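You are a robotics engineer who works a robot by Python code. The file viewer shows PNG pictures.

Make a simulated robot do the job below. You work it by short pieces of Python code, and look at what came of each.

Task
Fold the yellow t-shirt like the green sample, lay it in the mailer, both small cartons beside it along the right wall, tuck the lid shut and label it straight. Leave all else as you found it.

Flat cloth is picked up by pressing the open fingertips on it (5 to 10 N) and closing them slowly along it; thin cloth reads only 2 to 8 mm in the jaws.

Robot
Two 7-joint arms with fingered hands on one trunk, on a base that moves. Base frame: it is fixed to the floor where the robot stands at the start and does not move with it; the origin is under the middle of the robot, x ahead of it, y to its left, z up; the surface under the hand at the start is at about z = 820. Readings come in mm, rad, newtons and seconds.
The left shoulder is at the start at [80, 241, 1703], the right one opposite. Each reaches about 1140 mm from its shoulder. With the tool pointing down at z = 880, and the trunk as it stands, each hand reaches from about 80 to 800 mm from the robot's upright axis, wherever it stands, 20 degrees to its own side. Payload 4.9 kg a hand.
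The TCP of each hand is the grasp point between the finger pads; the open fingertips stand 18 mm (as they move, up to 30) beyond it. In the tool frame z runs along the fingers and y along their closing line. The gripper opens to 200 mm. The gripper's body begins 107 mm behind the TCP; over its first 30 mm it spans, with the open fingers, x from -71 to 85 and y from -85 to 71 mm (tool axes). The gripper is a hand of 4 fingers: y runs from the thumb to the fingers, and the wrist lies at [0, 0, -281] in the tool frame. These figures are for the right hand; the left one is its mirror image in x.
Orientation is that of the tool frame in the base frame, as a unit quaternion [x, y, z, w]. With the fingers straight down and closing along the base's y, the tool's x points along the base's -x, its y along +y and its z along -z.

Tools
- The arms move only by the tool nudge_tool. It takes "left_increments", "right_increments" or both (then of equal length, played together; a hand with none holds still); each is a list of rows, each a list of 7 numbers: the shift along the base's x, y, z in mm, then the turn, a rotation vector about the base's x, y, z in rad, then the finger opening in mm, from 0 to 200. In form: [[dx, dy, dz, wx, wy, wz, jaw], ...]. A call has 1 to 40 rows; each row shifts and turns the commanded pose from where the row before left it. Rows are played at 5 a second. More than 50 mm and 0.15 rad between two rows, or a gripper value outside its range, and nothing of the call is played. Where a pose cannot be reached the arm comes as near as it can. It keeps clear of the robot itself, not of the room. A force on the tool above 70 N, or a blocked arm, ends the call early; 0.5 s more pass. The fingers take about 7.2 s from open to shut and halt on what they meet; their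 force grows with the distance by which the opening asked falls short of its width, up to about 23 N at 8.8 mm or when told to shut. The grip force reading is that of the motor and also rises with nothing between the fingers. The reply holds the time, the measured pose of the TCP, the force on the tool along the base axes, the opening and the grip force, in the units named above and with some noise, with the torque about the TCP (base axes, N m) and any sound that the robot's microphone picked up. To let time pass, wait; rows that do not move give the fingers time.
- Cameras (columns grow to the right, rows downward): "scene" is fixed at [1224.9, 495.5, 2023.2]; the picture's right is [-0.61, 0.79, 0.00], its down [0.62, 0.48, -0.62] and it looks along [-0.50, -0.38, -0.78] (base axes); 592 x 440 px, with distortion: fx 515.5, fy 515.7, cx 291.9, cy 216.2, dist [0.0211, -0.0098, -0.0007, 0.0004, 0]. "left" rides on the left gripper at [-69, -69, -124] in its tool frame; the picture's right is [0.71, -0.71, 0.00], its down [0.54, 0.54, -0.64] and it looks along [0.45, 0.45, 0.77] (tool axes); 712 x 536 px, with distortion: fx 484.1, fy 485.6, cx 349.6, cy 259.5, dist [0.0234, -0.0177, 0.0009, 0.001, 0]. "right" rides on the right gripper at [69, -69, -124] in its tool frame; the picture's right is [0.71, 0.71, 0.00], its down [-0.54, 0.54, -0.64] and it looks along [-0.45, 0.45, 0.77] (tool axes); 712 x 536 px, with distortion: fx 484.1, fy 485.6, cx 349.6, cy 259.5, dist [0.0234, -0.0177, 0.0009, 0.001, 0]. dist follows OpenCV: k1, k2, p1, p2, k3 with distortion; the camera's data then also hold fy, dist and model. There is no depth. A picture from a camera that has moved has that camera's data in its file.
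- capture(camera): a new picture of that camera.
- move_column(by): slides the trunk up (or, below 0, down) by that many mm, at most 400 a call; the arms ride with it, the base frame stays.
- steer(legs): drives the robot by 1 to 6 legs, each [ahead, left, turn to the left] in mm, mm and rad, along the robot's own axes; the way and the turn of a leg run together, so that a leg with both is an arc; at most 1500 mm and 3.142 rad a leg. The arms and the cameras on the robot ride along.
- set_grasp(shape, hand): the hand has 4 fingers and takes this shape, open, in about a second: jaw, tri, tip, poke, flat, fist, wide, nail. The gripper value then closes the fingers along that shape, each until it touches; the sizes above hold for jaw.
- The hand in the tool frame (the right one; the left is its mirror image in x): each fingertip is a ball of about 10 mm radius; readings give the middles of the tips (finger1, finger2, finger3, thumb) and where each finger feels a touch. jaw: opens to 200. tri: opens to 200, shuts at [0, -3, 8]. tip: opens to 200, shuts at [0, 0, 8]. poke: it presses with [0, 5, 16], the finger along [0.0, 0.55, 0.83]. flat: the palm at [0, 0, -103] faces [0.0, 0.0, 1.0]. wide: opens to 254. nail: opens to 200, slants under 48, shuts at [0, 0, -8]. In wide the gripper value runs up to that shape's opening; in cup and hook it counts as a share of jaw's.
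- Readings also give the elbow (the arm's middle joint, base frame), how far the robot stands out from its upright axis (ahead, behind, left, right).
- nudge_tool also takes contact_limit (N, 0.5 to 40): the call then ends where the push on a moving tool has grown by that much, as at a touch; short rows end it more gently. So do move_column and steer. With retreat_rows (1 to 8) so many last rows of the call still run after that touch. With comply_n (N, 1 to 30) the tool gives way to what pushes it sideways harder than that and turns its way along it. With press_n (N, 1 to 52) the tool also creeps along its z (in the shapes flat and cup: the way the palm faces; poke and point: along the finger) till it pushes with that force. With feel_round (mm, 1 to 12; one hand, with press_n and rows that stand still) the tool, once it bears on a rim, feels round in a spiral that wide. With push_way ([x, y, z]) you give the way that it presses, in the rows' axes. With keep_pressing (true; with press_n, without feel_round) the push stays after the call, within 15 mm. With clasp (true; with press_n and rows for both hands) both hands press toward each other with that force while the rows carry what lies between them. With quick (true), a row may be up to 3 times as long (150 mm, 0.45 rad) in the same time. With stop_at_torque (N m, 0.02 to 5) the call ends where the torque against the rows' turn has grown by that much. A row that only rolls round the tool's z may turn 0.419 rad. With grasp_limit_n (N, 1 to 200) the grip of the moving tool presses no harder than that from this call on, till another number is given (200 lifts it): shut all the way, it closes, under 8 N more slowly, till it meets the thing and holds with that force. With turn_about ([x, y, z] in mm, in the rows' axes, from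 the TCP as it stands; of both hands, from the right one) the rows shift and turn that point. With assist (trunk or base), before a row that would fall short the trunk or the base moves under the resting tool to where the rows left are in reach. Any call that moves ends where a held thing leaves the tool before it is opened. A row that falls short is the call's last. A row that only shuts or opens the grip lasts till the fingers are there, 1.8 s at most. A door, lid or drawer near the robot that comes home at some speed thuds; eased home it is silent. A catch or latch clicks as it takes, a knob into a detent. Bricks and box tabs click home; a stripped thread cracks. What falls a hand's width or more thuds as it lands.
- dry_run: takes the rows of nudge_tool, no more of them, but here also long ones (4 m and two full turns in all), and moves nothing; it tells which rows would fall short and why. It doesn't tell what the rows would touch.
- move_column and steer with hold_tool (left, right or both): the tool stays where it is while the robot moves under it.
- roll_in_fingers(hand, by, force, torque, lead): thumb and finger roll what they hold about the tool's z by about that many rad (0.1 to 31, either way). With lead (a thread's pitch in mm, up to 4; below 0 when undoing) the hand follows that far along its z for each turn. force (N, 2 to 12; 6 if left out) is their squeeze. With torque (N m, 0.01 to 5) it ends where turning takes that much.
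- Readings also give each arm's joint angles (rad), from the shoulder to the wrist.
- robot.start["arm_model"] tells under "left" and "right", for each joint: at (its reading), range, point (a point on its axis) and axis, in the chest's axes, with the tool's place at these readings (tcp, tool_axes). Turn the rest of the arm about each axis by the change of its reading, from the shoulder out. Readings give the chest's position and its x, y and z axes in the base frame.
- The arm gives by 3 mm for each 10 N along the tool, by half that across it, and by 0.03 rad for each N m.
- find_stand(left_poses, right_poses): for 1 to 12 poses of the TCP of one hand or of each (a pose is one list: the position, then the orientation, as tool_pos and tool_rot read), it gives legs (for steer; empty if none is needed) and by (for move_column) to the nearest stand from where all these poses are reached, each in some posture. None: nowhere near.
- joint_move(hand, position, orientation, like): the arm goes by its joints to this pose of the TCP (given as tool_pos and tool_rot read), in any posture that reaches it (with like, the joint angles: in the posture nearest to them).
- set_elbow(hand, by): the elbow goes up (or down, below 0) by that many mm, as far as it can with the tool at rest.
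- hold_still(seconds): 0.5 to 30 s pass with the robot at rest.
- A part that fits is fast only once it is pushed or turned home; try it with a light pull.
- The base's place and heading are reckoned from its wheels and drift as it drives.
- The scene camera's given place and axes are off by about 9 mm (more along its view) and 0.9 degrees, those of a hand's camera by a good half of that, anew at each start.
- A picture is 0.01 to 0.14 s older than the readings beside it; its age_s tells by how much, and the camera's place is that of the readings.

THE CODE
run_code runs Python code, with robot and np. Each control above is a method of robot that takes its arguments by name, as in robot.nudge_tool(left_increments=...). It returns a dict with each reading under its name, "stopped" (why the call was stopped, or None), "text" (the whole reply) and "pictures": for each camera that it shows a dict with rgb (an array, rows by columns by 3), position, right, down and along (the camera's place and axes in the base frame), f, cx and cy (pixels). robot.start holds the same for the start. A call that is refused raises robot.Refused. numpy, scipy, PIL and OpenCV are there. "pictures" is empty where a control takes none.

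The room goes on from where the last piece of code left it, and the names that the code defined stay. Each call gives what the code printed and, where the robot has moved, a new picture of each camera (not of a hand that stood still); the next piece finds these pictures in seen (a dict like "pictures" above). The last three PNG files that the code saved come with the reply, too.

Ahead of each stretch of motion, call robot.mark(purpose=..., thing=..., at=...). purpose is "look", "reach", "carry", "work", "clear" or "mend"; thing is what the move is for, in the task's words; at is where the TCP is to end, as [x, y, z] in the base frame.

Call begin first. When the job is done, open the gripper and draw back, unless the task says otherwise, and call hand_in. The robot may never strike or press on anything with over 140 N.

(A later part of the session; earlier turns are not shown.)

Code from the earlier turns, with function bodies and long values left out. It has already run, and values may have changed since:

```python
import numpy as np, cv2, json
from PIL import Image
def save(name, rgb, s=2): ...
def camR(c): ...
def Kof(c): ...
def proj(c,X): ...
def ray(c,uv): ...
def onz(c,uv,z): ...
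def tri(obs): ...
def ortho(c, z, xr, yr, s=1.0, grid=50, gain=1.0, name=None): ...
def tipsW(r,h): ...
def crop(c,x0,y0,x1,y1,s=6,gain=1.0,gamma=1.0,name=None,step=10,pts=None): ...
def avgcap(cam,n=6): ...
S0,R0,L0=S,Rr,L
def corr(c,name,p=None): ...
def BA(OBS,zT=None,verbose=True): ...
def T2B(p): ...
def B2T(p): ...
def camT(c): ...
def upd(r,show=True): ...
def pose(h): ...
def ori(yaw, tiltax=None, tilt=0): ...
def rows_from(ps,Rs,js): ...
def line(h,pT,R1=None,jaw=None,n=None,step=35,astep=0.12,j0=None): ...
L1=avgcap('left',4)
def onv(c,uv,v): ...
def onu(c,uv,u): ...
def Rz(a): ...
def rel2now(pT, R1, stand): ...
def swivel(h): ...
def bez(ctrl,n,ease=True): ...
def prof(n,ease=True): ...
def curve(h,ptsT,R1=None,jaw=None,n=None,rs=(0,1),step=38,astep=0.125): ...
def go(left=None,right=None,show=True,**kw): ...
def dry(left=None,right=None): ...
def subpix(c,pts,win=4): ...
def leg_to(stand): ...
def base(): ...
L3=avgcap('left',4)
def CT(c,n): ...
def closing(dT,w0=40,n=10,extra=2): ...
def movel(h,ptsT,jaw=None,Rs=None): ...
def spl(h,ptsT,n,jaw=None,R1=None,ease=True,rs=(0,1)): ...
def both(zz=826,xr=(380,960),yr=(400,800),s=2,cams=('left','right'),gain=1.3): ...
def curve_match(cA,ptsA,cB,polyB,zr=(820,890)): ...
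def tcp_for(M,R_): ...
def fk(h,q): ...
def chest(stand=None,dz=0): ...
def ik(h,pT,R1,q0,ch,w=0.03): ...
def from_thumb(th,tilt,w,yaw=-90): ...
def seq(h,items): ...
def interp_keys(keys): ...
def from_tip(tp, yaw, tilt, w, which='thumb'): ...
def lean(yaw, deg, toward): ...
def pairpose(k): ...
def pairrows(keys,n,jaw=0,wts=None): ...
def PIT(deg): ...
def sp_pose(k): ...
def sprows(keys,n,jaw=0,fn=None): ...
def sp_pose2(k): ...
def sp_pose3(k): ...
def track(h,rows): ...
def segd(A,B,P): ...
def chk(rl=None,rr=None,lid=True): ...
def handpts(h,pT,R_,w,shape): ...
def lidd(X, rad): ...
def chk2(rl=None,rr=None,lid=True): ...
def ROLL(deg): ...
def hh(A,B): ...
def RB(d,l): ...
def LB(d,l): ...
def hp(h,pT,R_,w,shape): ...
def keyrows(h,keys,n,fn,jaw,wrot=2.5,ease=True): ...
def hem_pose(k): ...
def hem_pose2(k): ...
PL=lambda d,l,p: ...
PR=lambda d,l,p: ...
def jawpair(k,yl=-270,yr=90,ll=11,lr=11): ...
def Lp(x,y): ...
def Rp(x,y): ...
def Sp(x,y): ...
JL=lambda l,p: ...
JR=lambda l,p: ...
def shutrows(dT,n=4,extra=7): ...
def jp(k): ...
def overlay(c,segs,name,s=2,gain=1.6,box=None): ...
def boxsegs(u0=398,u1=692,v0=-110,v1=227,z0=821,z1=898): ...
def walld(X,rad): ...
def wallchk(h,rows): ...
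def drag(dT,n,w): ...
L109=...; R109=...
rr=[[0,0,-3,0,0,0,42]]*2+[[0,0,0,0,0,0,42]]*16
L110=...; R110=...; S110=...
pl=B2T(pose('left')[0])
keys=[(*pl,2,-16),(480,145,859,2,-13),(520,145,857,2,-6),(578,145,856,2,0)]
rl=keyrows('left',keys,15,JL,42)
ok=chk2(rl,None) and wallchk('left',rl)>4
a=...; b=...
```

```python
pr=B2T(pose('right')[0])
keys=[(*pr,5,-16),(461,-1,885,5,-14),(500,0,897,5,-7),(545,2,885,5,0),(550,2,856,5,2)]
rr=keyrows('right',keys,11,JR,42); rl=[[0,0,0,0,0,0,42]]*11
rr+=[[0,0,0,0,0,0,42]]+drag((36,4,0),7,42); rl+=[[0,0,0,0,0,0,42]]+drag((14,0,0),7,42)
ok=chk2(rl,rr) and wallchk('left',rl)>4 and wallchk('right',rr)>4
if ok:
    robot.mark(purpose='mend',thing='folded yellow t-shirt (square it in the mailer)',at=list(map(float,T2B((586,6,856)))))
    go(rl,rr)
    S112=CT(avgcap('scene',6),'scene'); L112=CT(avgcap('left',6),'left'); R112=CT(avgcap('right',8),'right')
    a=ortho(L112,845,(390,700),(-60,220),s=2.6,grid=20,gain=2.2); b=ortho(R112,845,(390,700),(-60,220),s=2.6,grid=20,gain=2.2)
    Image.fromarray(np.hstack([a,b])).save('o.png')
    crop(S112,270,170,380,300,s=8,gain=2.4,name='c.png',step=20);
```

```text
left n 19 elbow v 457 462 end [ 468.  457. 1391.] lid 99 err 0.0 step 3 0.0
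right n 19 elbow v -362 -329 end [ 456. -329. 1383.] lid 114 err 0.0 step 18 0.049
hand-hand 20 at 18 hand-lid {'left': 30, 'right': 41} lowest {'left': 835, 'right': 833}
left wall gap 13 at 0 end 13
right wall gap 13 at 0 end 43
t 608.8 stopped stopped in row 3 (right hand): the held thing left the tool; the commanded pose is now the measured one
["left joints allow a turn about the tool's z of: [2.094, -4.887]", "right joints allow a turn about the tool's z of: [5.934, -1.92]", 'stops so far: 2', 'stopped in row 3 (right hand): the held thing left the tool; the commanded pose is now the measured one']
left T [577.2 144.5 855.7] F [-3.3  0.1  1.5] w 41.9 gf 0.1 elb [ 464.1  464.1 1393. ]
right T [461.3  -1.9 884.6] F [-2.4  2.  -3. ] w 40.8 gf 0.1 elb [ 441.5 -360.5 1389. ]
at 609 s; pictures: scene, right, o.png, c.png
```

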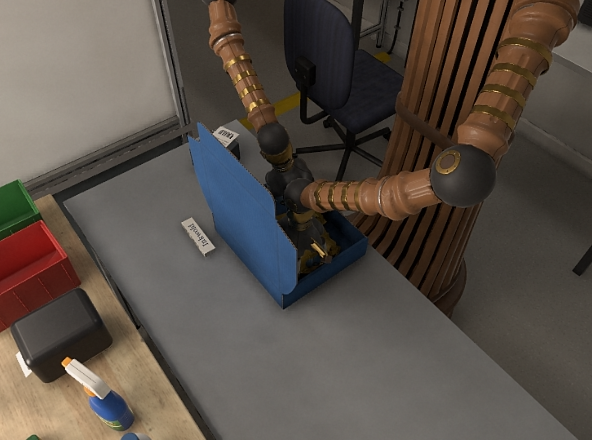

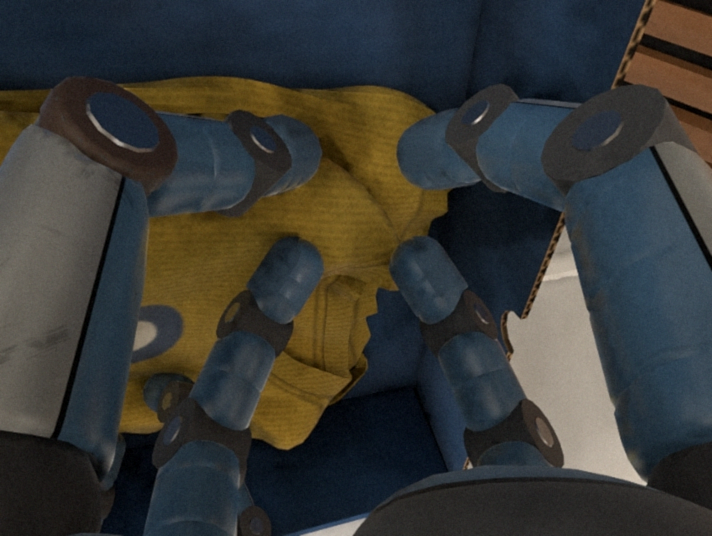

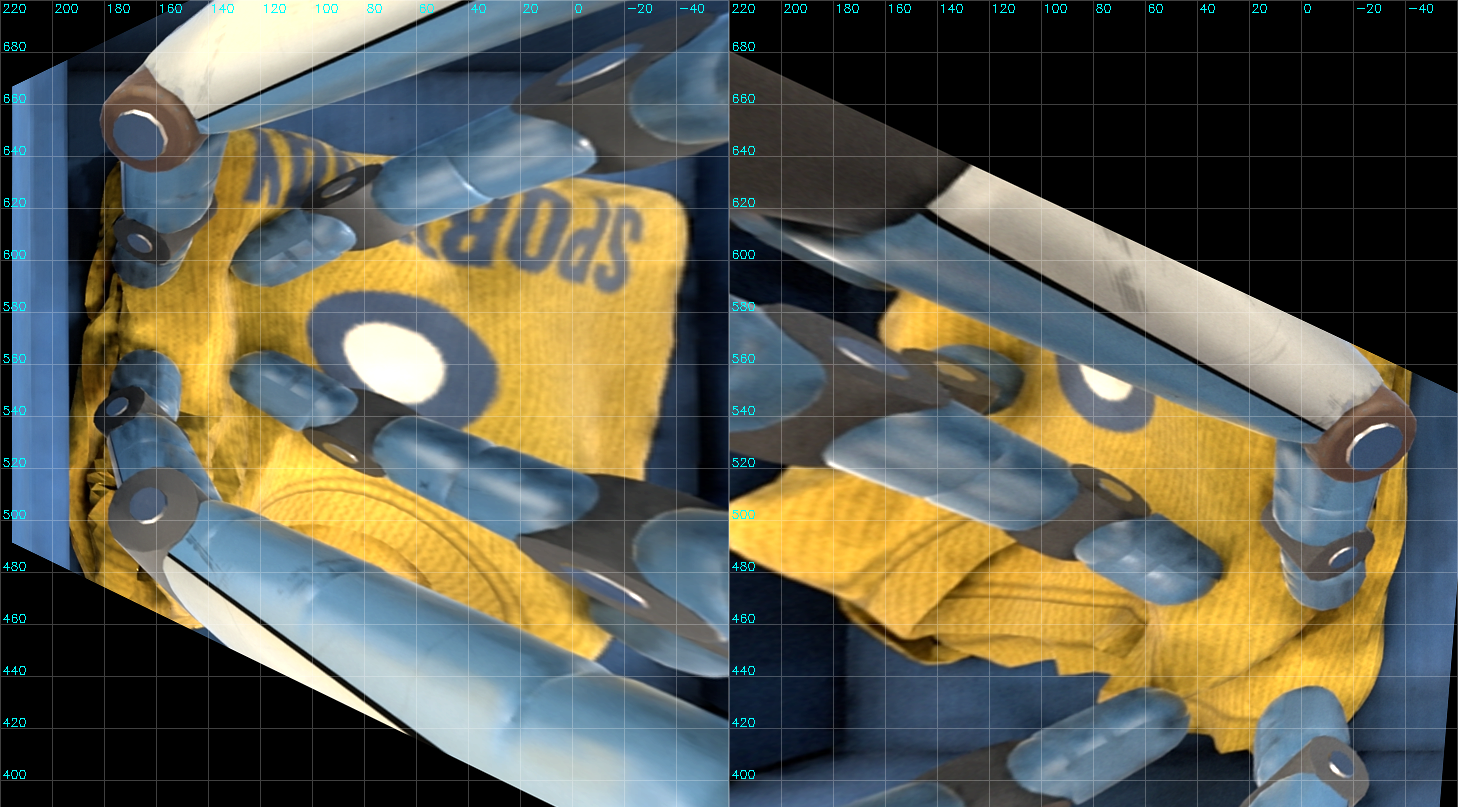

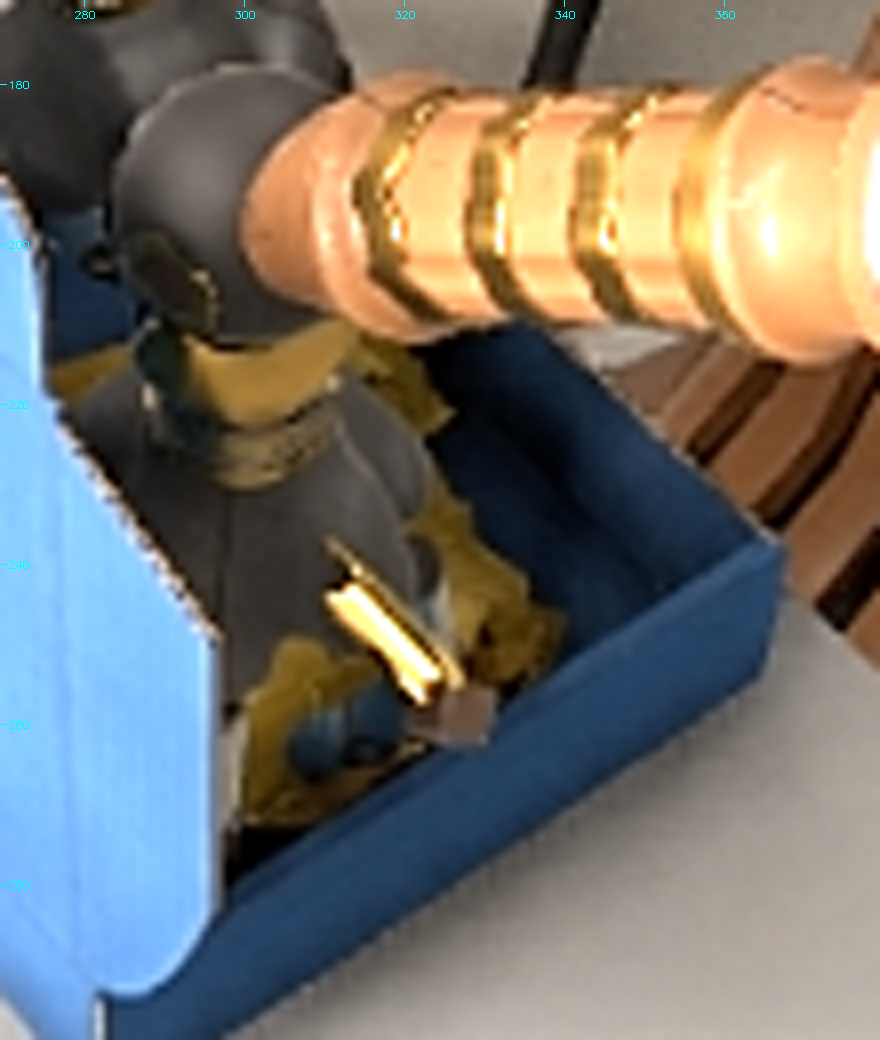

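```python
pr=B2T(pose('right')[0])
keys=[(*pr,5,-14),(500,0,897,5,-7),(545,2,885,5,0),(550,2,857,5,2)]
rr=keyrows('right',keys,9,JR,42); rl=[[0,0,0,0,0,0,42]]*9
rr+=[[0,0,0,0,0,0,42]]+drag((36,4,0),7,42); rl+=[[0,0,0,0,0,0,42]]+drag((14,0,0),7,42)
ok=chk2(rl,rr) and wallchk('left',rl)>4 and wallchk('right',rr)>4
if ok:
    go(rl,rr)
    S112=CT(avgcap('scene',6),'scene'); L112=CT(avgcap('left',6),'left'); R112=CT(avgcap('right',8),'right')
    a=ortho(L112,845,(390,700),(-60,220),s=2.6,grid=20,gain=2.2); b=ortho(R112,845,(390,700),(-60,220),s=2.6,grid=20,gain=2.2)
    Image.fromarray(np.hstack([a,b])).save('o.png')
    crop(S112,270,170,380,300,s=8,gain=2.4,name='c.png',step=20);
```

```text
left n 17 elbow v 457 462 end [ 468.  457. 1391.] lid 99 err 0.0 step 3 0.0
right n 17 elbow v -362 -330 end [ 456. -330. 1383.] lid 114 err 0.0 step 18 0.045
hand-hand 20 at 16 hand-lid {'left': 30, 'right': 41} lowest {'left': 835, 'right': 834}
left wall gap 13 at 0 end 13
right wall gap 25 at 0 end 43
t 612.8 stopped None
["left joints allow a turn about the tool's z of: [2.094, -4.887]", "right joints allow a turn about the tool's z of: [4.887, -2.269]", 'stops so far: 2']
left T [591.5 144.6 855.9] F [-3.2  0.3  1.1] w 41.9 gf 0.1 elb [ 466.3  459.5 1393. ]
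right T [586.3   5.8 857.3] F [-1.6  0.  -0.3] w 42.1 gf 0.1 elb [ 453.  -331.9 1383. ]
at 613 s; pictures: scene, right, left, o.png, c.png
```

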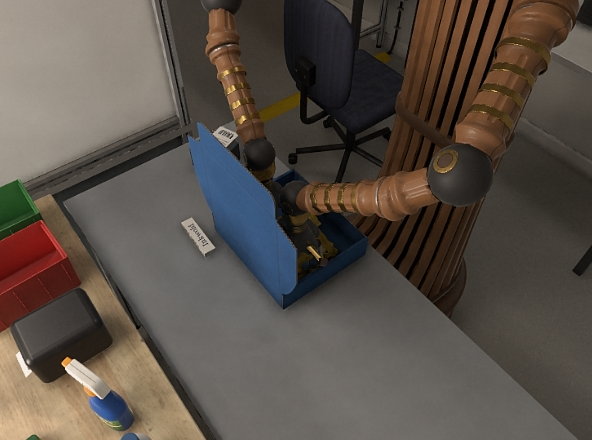

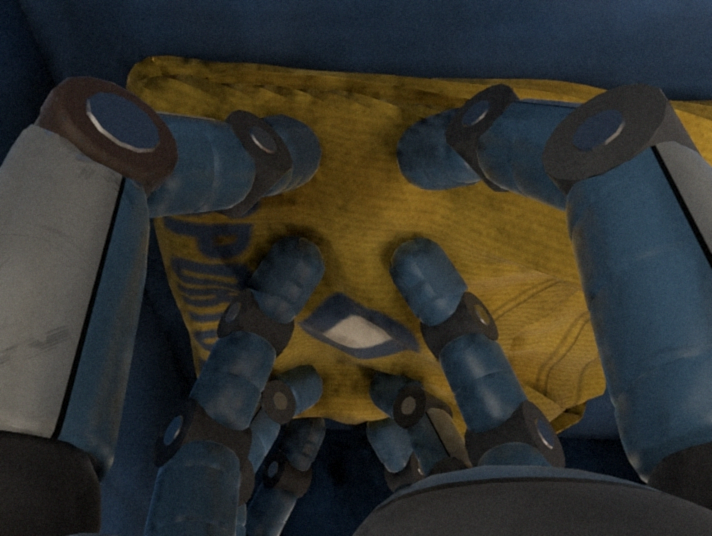

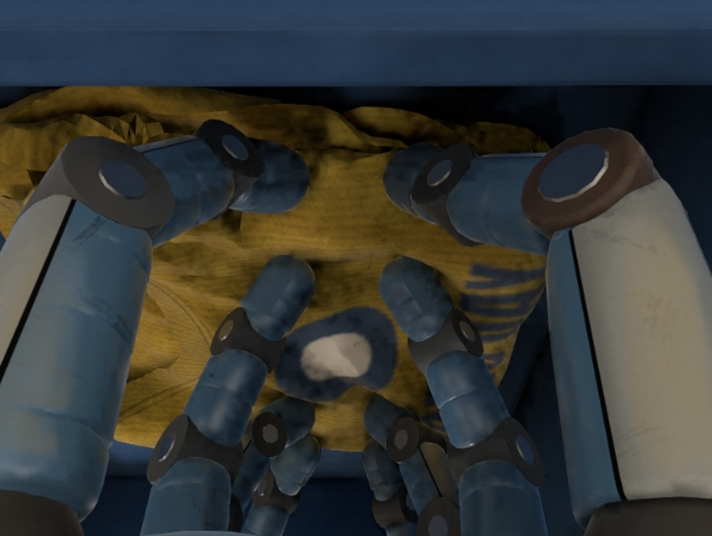

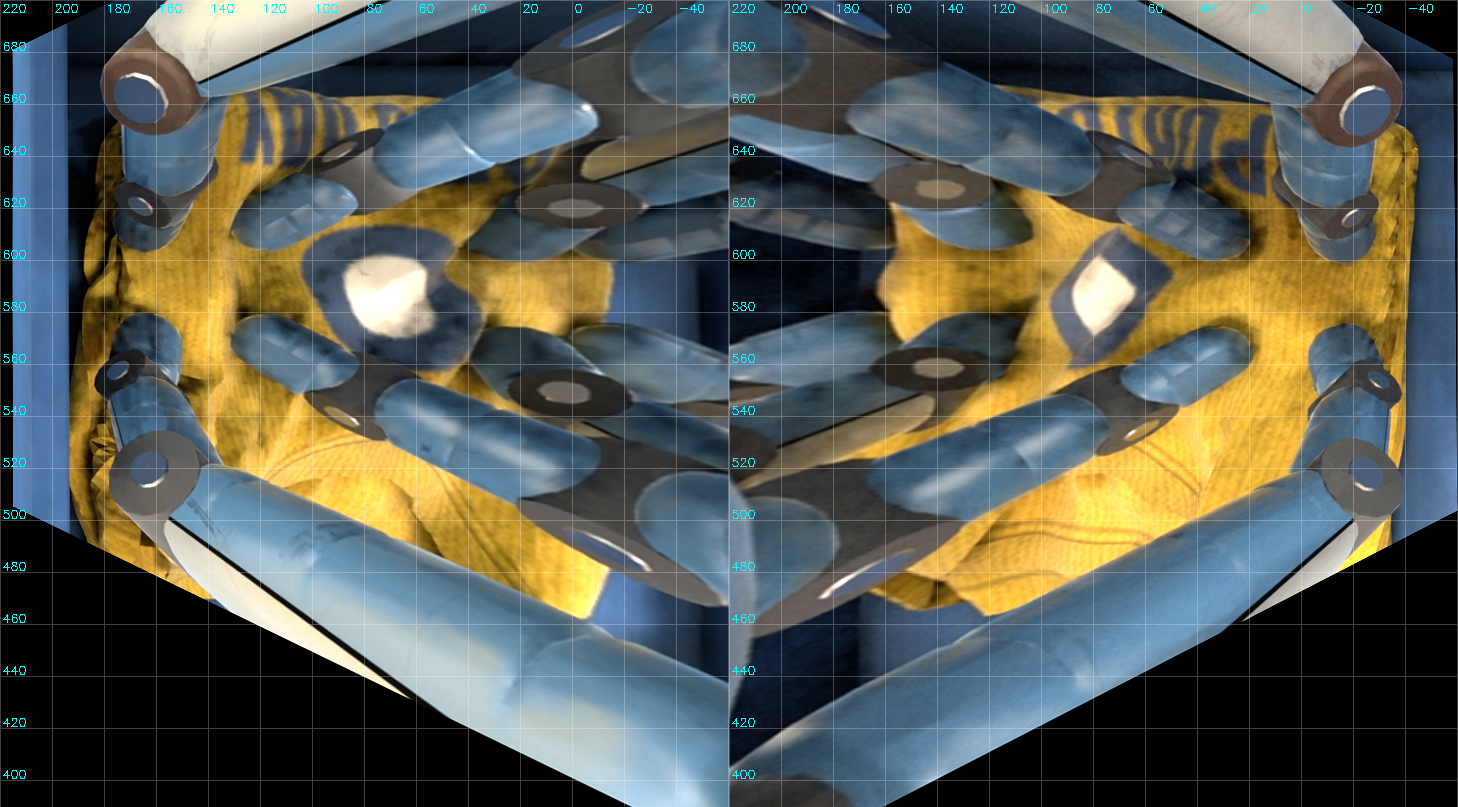

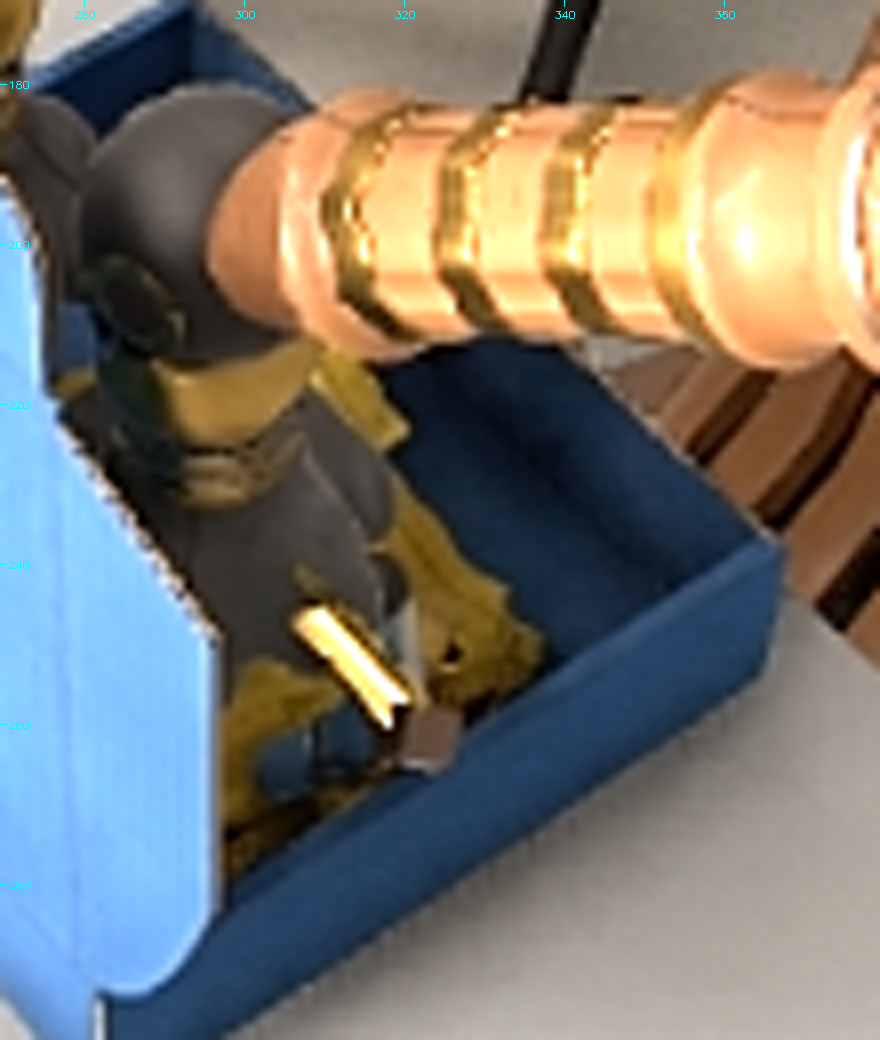

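```python
pl=B2T(pose('left')[0]); pr=B2T(pose('right')[0])
n=15; js=[42,42,46]+[float(46+5.6*(i+1)) for i in range(n-3)]
rl=keyrows('left',[(*pl,2,0),(588,146,900,2,1),(550,190,985,2,2),(530,235,1020,2,2)],n,JL,js)
rr=keyrows('right',[(*pr,5,2),(583,5,900,4,2),(550,-35,985,2,2),(530,-80,1020,0,2)],n,JR,js)
ok=chk2(rl,rr) and wallchk('left',rl)>4 and wallchk('right',rr)>4
if ok:
    robot.mark(purpose='clear',thing='folded yellow t-shirt',at=list(map(float,T2B((530,-80,1020)))))
    go(rl,rr)
    S113=CT(avgcap('scene',6),'scene'); L113=CT(avgcap('left',8),'left'); R113=CT(avgcap('right',8),'right')
    a=ortho(L113,845,(390,700),(-80,230),s=2.4,grid=20,gain=2.0); b=ortho(R113,845,(390,700),(-80,230),s=2.4,grid=20,gain=2.0)
    Image.fromarray(np.hstack([a,b])).save('o.png')
    crop(S113,260,170,380,300,s=8,gain=2.2,name='c.png',step=20);
```

```text
left n 15 elbow v 461 593 end [ 439.  593. 1510.] lid 101 err 0.0 step 16 0.009
right n 15 elbow v -436 -333 end [ 444. -436. 1498.] lid 113 err 0.0 step 16 0.009
hand-hand 20 at 1 hand-lid {'left': 31, 'right': 41} lowest {'left': 842, 'right': 842}
left wall gap 13 at 0 end 106
right wall gap 44 at 0 end 102
t 616.4 stopped None
["left joints allow a turn about the tool's z of: [2.443, -6.283]", "right joints allow a turn about the tool's z of: [6.283, -2.443]", 'stops so far: 2']
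left T [ 530.2  235.7 1019.5] F [-0.8  0.9 -0.8] w 111.5 gf 0.0 elb [ 434.6  595.8 1512. ]
right T [ 530.3  -80.1 1019.5] F [ 0.4  1.  -1.8] w 111.8 gf 0.1 elb [ 441.1 -437.9 1500. ]
at 616 s; pictures: scene, right, left, o.png, c.png
```

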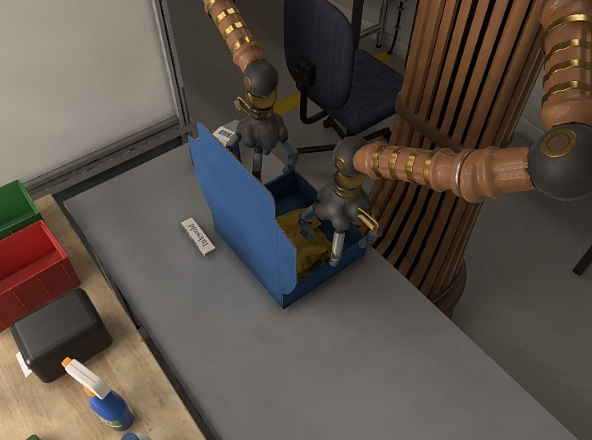

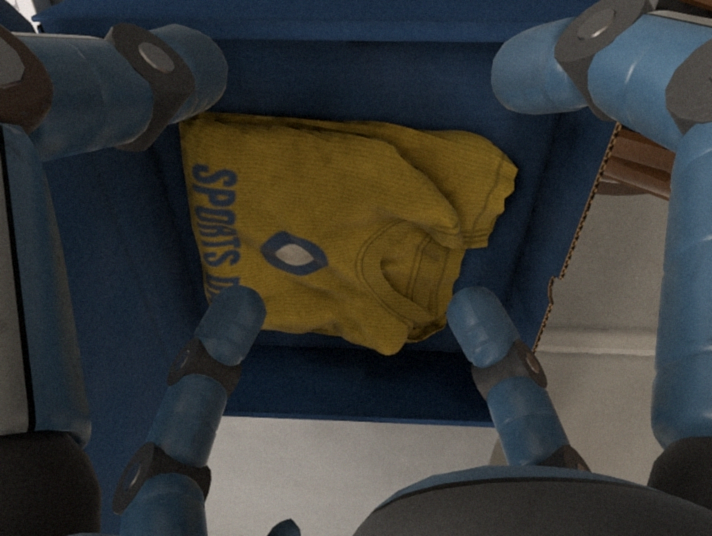

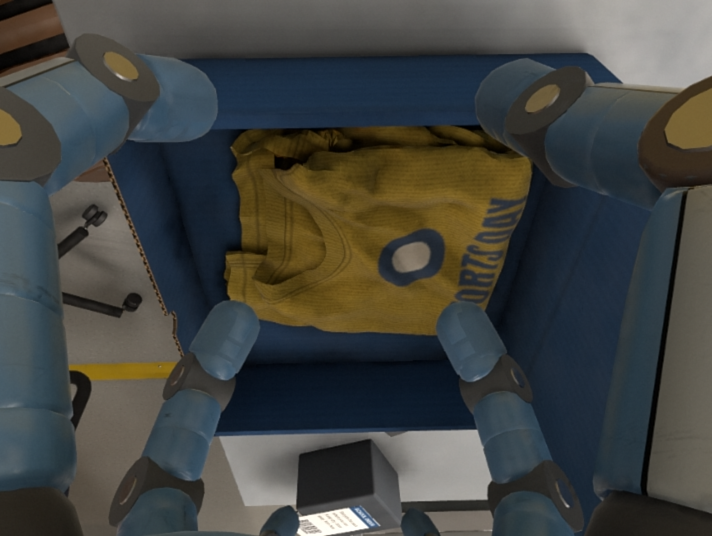

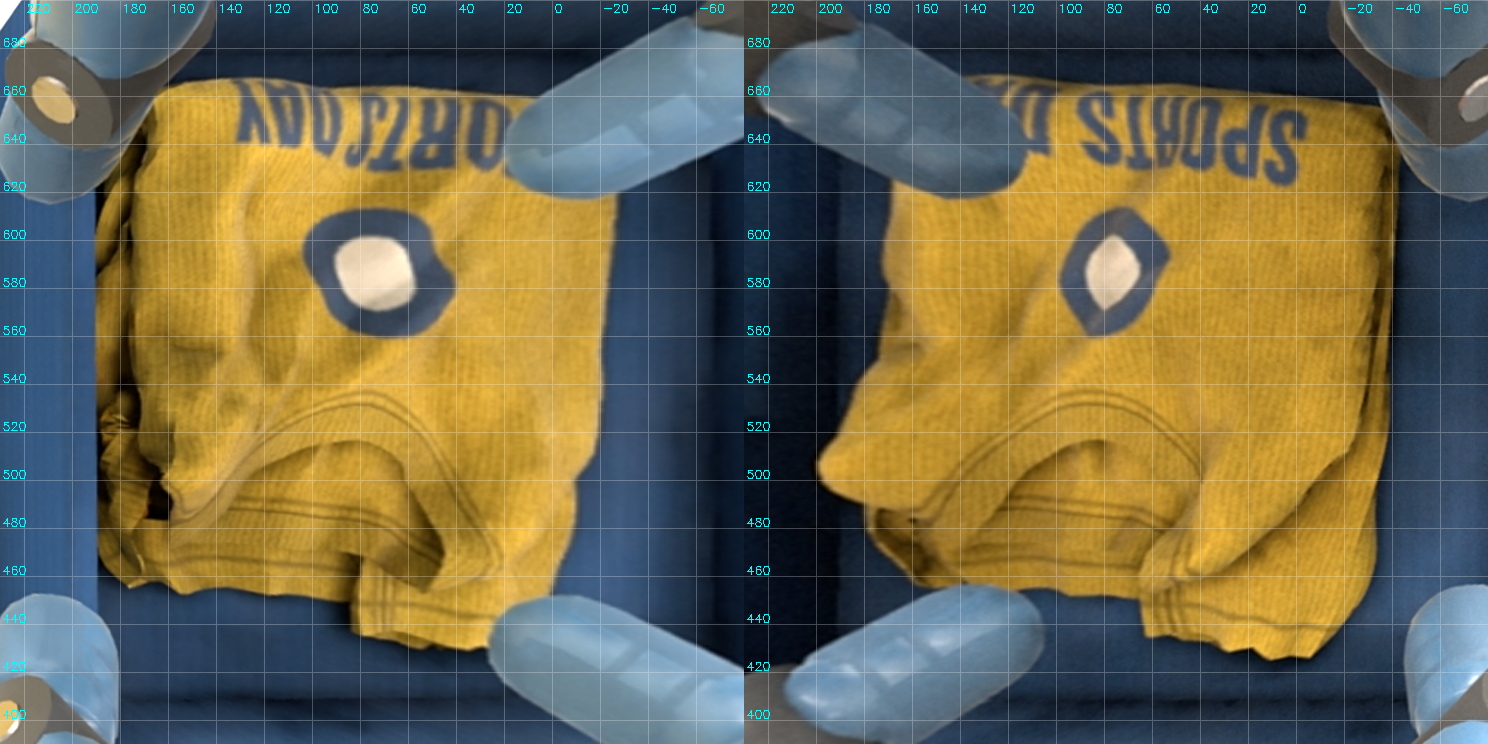

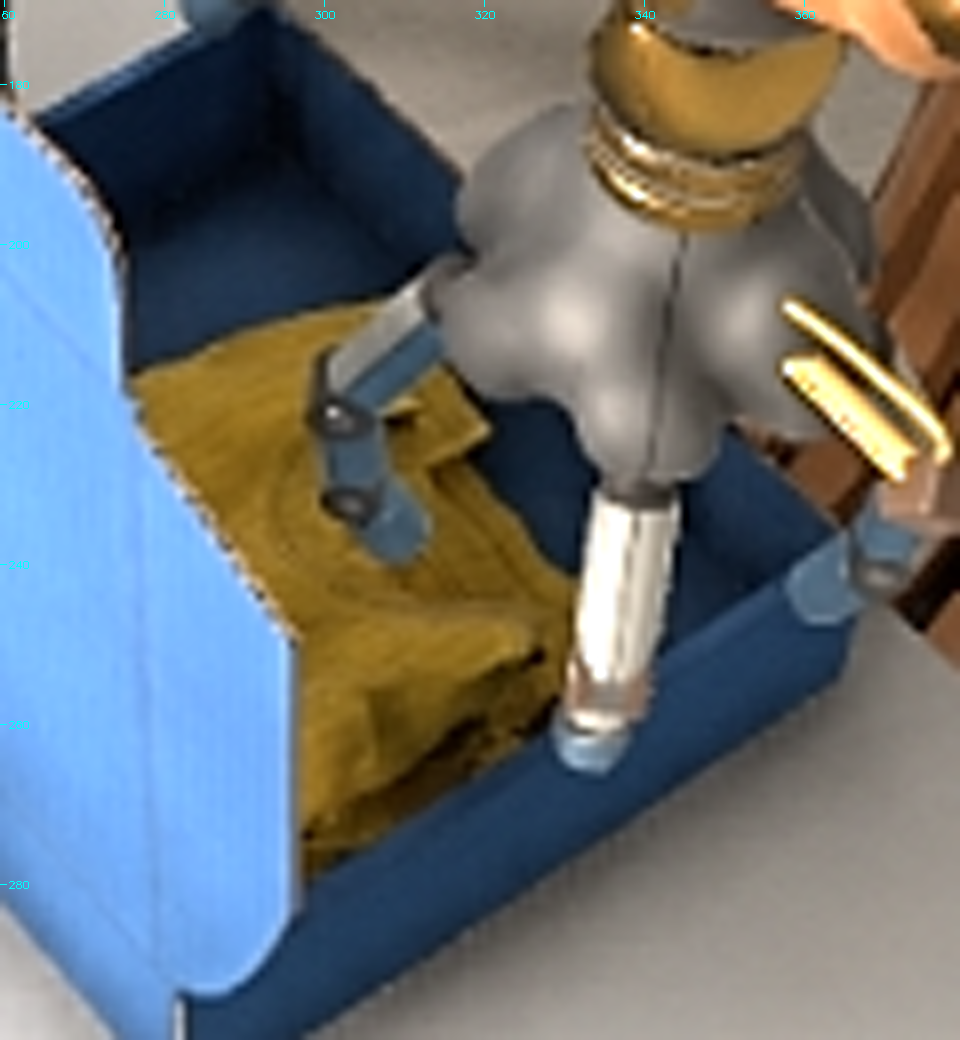

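```python
S113=CT(avgcap('scene',14),'scene')
ortho(S113,832,(390,700),(-80,230),s=3,grid=20,gain=2.4,name='a.png')
crop(L113,200,110,560,360,s=3.6,gain=2.0,name='b.png',step=20)
crop(R113,160,90,540,380,s=3.4,gain=2.0,name='c.png',step=20)
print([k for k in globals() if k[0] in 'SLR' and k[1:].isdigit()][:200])
```

```text
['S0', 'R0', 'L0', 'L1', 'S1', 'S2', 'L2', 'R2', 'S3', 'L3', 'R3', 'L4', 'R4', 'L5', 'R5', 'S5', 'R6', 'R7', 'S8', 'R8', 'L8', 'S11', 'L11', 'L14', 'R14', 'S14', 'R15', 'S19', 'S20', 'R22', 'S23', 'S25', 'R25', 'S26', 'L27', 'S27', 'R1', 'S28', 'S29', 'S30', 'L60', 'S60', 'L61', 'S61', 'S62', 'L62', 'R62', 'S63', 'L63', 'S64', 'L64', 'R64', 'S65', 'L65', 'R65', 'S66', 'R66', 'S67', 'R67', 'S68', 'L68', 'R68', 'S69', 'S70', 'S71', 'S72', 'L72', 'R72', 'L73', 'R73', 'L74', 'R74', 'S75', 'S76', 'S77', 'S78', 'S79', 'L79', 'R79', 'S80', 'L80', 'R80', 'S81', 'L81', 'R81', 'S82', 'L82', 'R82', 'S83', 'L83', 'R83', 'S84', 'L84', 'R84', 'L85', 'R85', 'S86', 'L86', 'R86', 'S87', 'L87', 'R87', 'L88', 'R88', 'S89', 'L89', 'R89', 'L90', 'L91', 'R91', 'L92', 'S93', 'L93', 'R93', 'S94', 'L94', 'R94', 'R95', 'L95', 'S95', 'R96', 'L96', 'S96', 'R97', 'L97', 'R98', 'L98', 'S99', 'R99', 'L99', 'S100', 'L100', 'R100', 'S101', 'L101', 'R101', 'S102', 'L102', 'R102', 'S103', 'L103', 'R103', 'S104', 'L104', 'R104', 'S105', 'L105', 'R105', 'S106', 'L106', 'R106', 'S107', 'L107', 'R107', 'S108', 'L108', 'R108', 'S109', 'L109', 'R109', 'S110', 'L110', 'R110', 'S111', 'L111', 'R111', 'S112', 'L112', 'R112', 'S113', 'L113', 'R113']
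at 616 s; pictures: a.png, b.png, c.png
```

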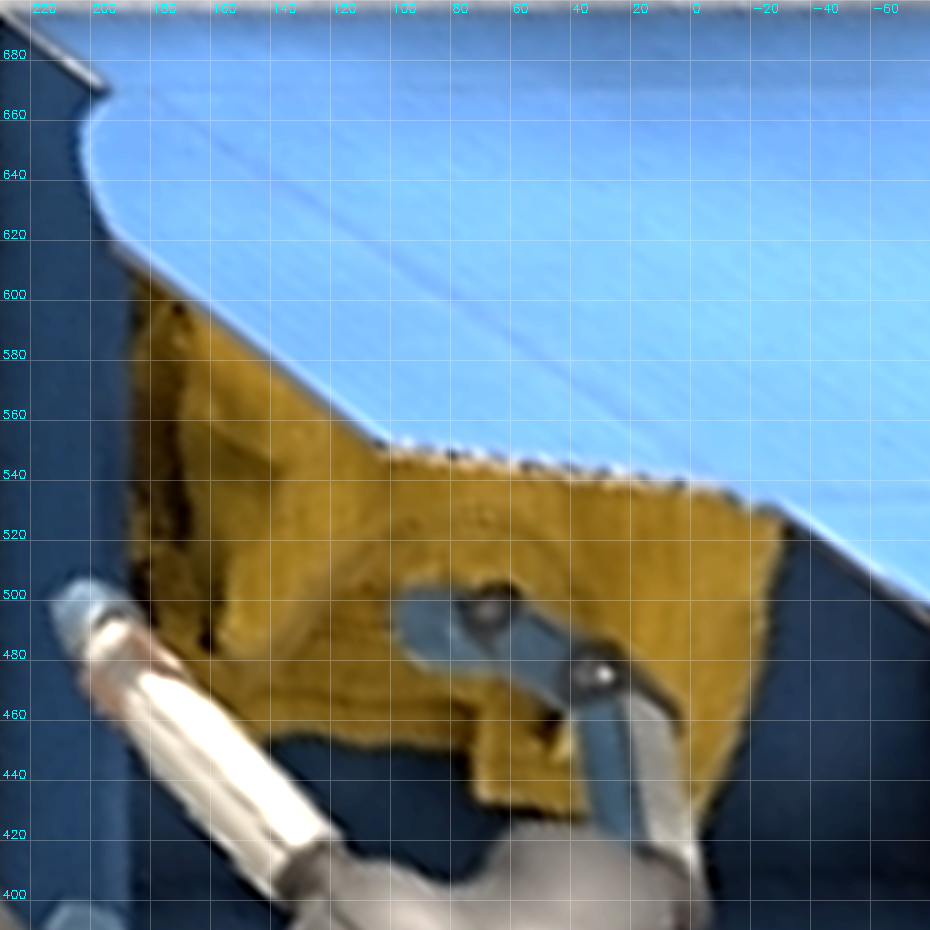

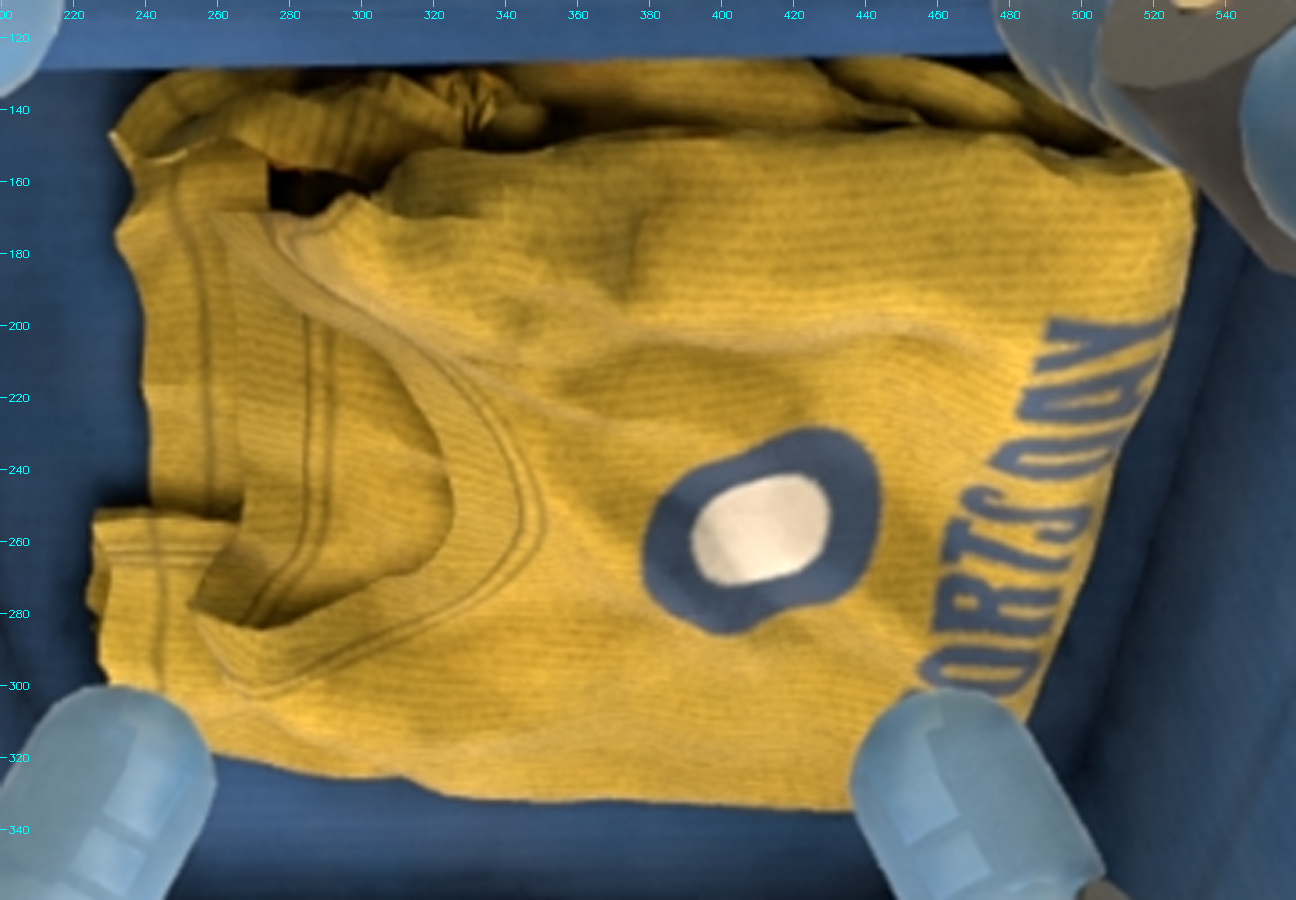

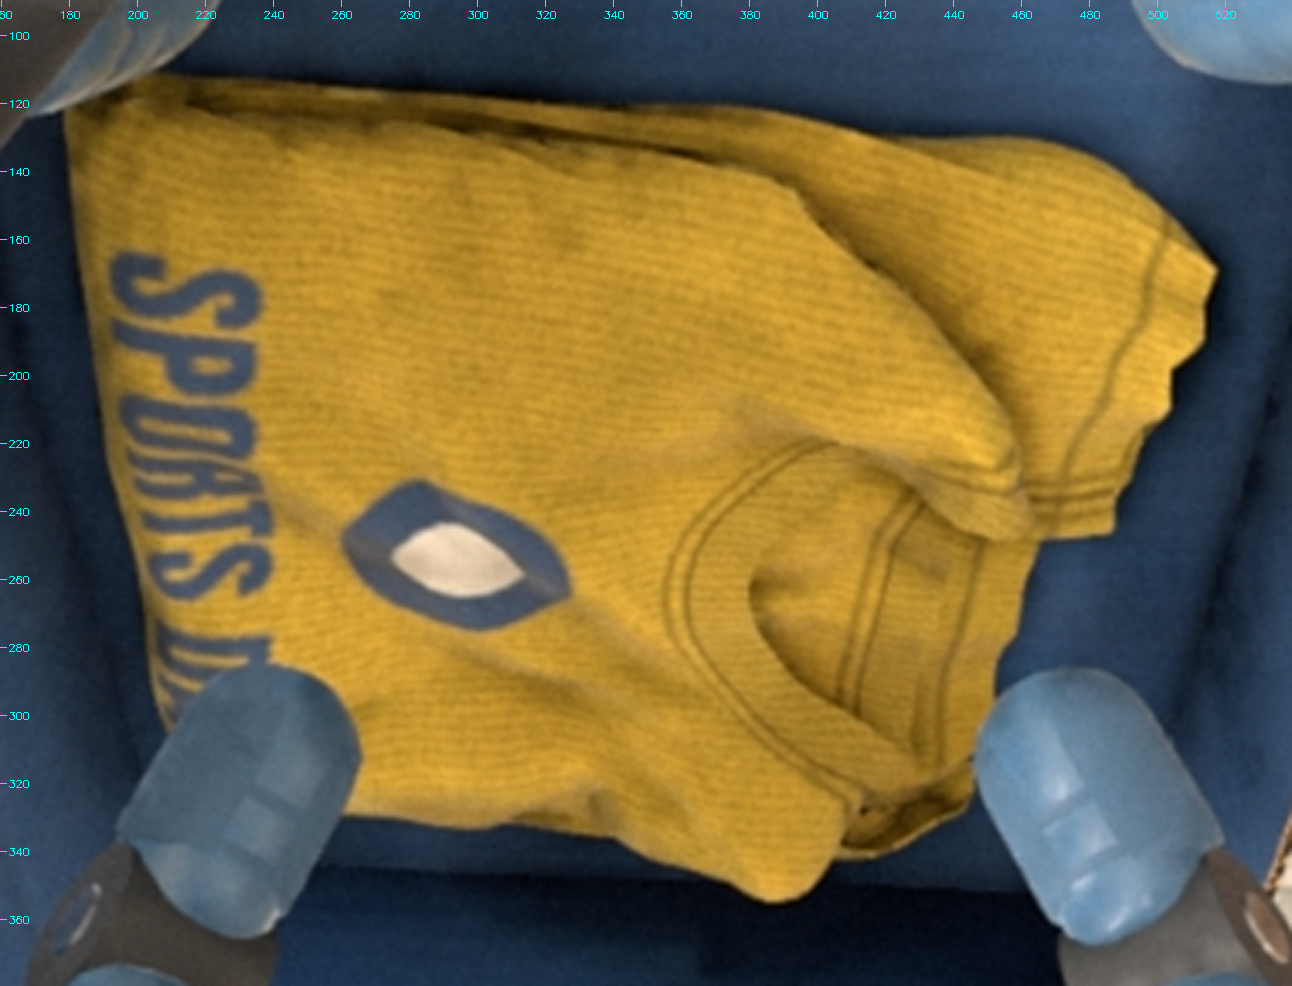

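```python
def findview(P_,cams):
    out=[]
    for k in cams:
        c=globals()[k]
        try:
            uv=proj(c,P_)
            h_,w_=np.asarray(c['rgb']).shape[:2]
            if ((uv[:,0]>0)&(uv[:,0]<w_)&(uv[:,1]>0)&(uv[:,1]<h_)).all(): out.append((k,round(float(np.linalg.norm(np.array(c['position'])-np.mean(P_,0))))))
        except Exception as e: pass
    return out
cams=[k for k in globals() if k[0] in 'SLR' and k[1:].isdigit() and isinstance(globals()[k],dict)]
print(findview(np.array([(532,850,835),(778,850,835),(778,1055,835),(532,1055,835)],float),cams))
print(np.round(S0['position']),np.round(S113['position']),np.round(L0['position']),np.round(L1['position']))
```

```text
[('L3', 737), ('R68', 911), ('R99', 619), ('R100', 730), ('R101', 950)]
[1225.  496. 2023.] [1076.  779. 2042.] [ 668.  248. 1244.] [ 581.  300. 1274.]
at 616 s; pictures: none, as the robot has not moved
```

```python
a=ortho(L3,835,(500,810),(800,1110),s=2.4,grid=20,gain=1.6)
b=ortho(R113,845,(390,700),(-80,230),s=2.4,grid=20,gain=2.0)
Image.fromarray(np.hstack([a,b[::-1,::-1]])).save('o.png')
save('a.png',np.clip(np.asarray(L3['rgb'],float)*1.4,0,255),1.5)
save('b.png',np.clip(np.asarray(S0['rgb'],float)*1.2,0,255),2)
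```

```text
at 616 s; pictures: o.png, a.png, b.png
```

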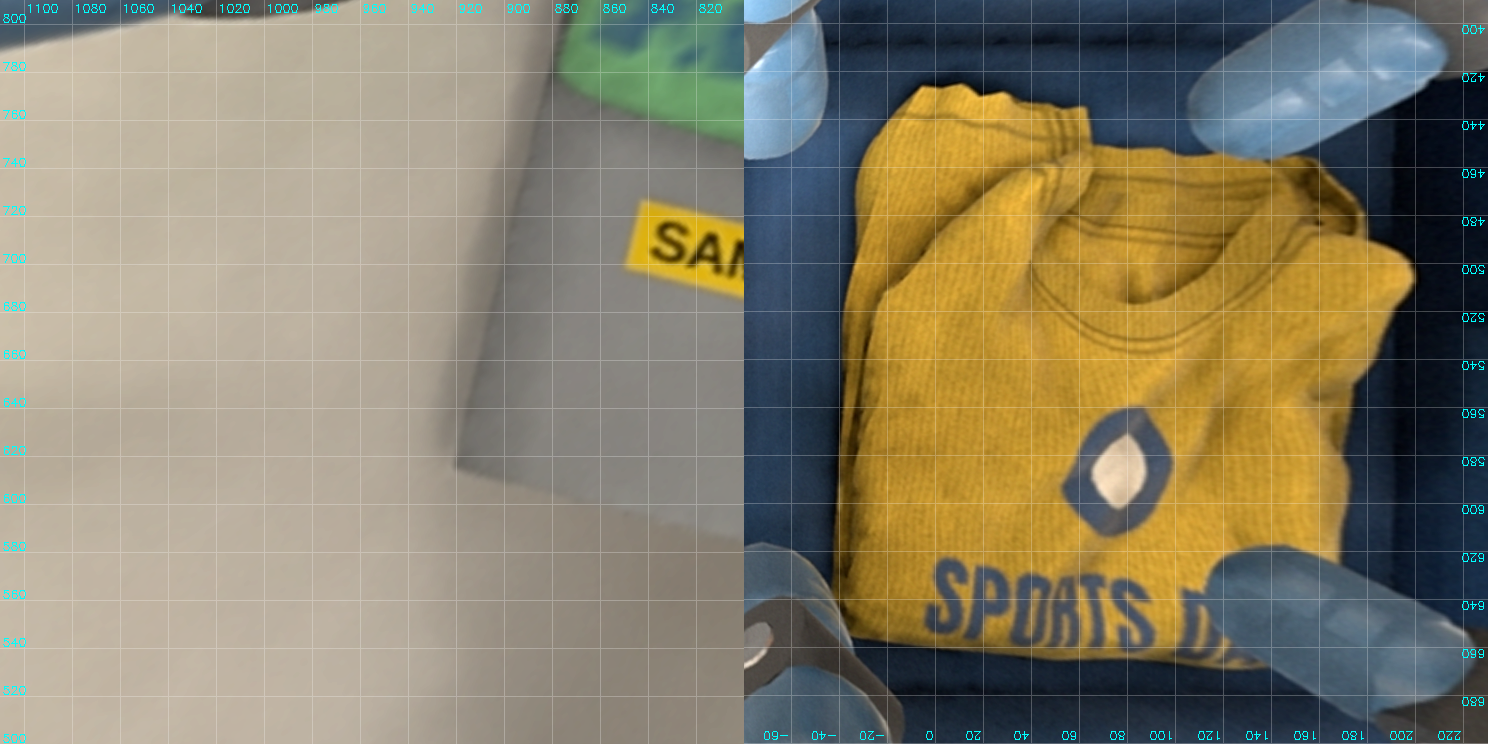

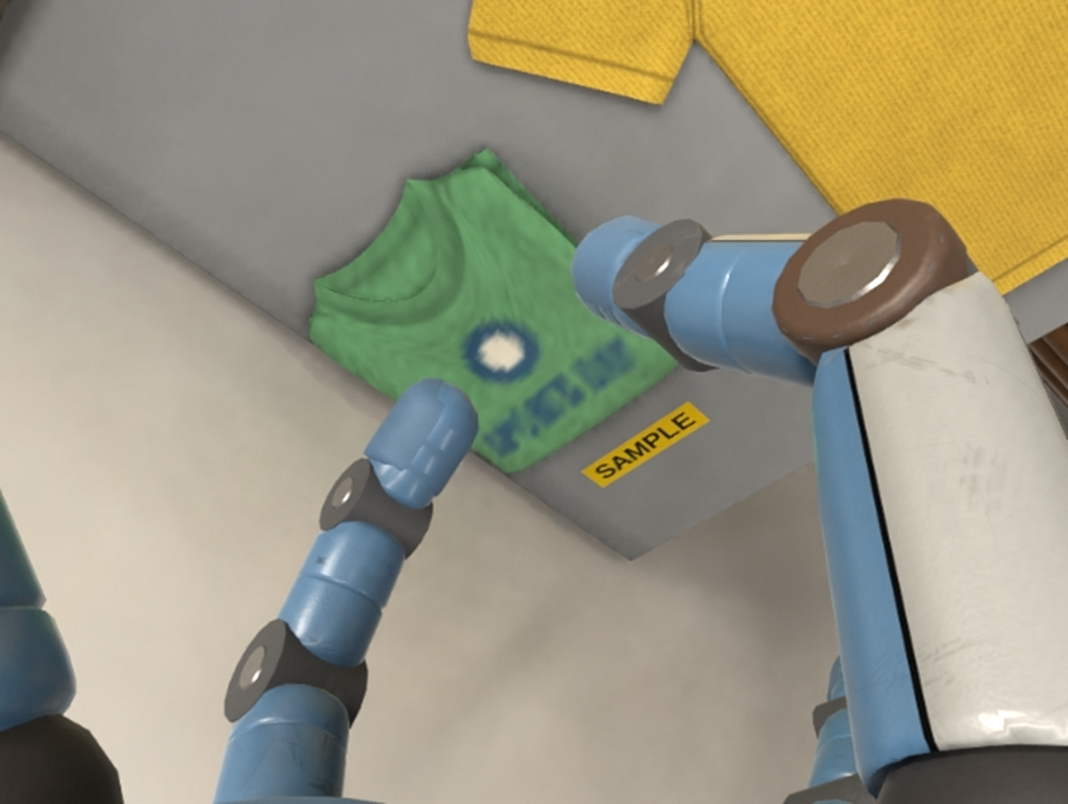

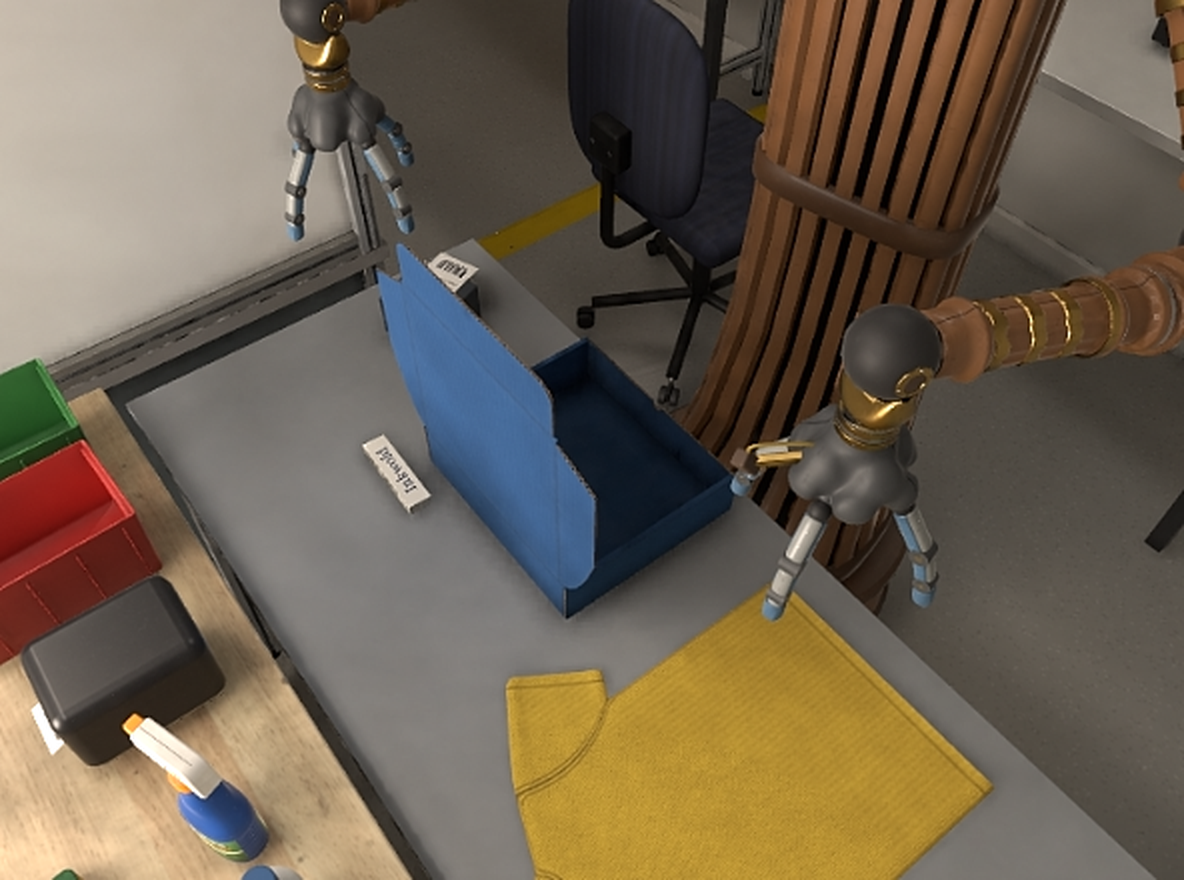

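```python
L3t=CT(L3,'left')
a=ortho(L3t,840,(500,810),(800,1110),s=2.4,grid=20,gain=1.6)
Image.fromarray(np.hstack([a,b[::-1,::-1]])).save('o.png')
```

```text
at 616 s; pictures: o.png
```

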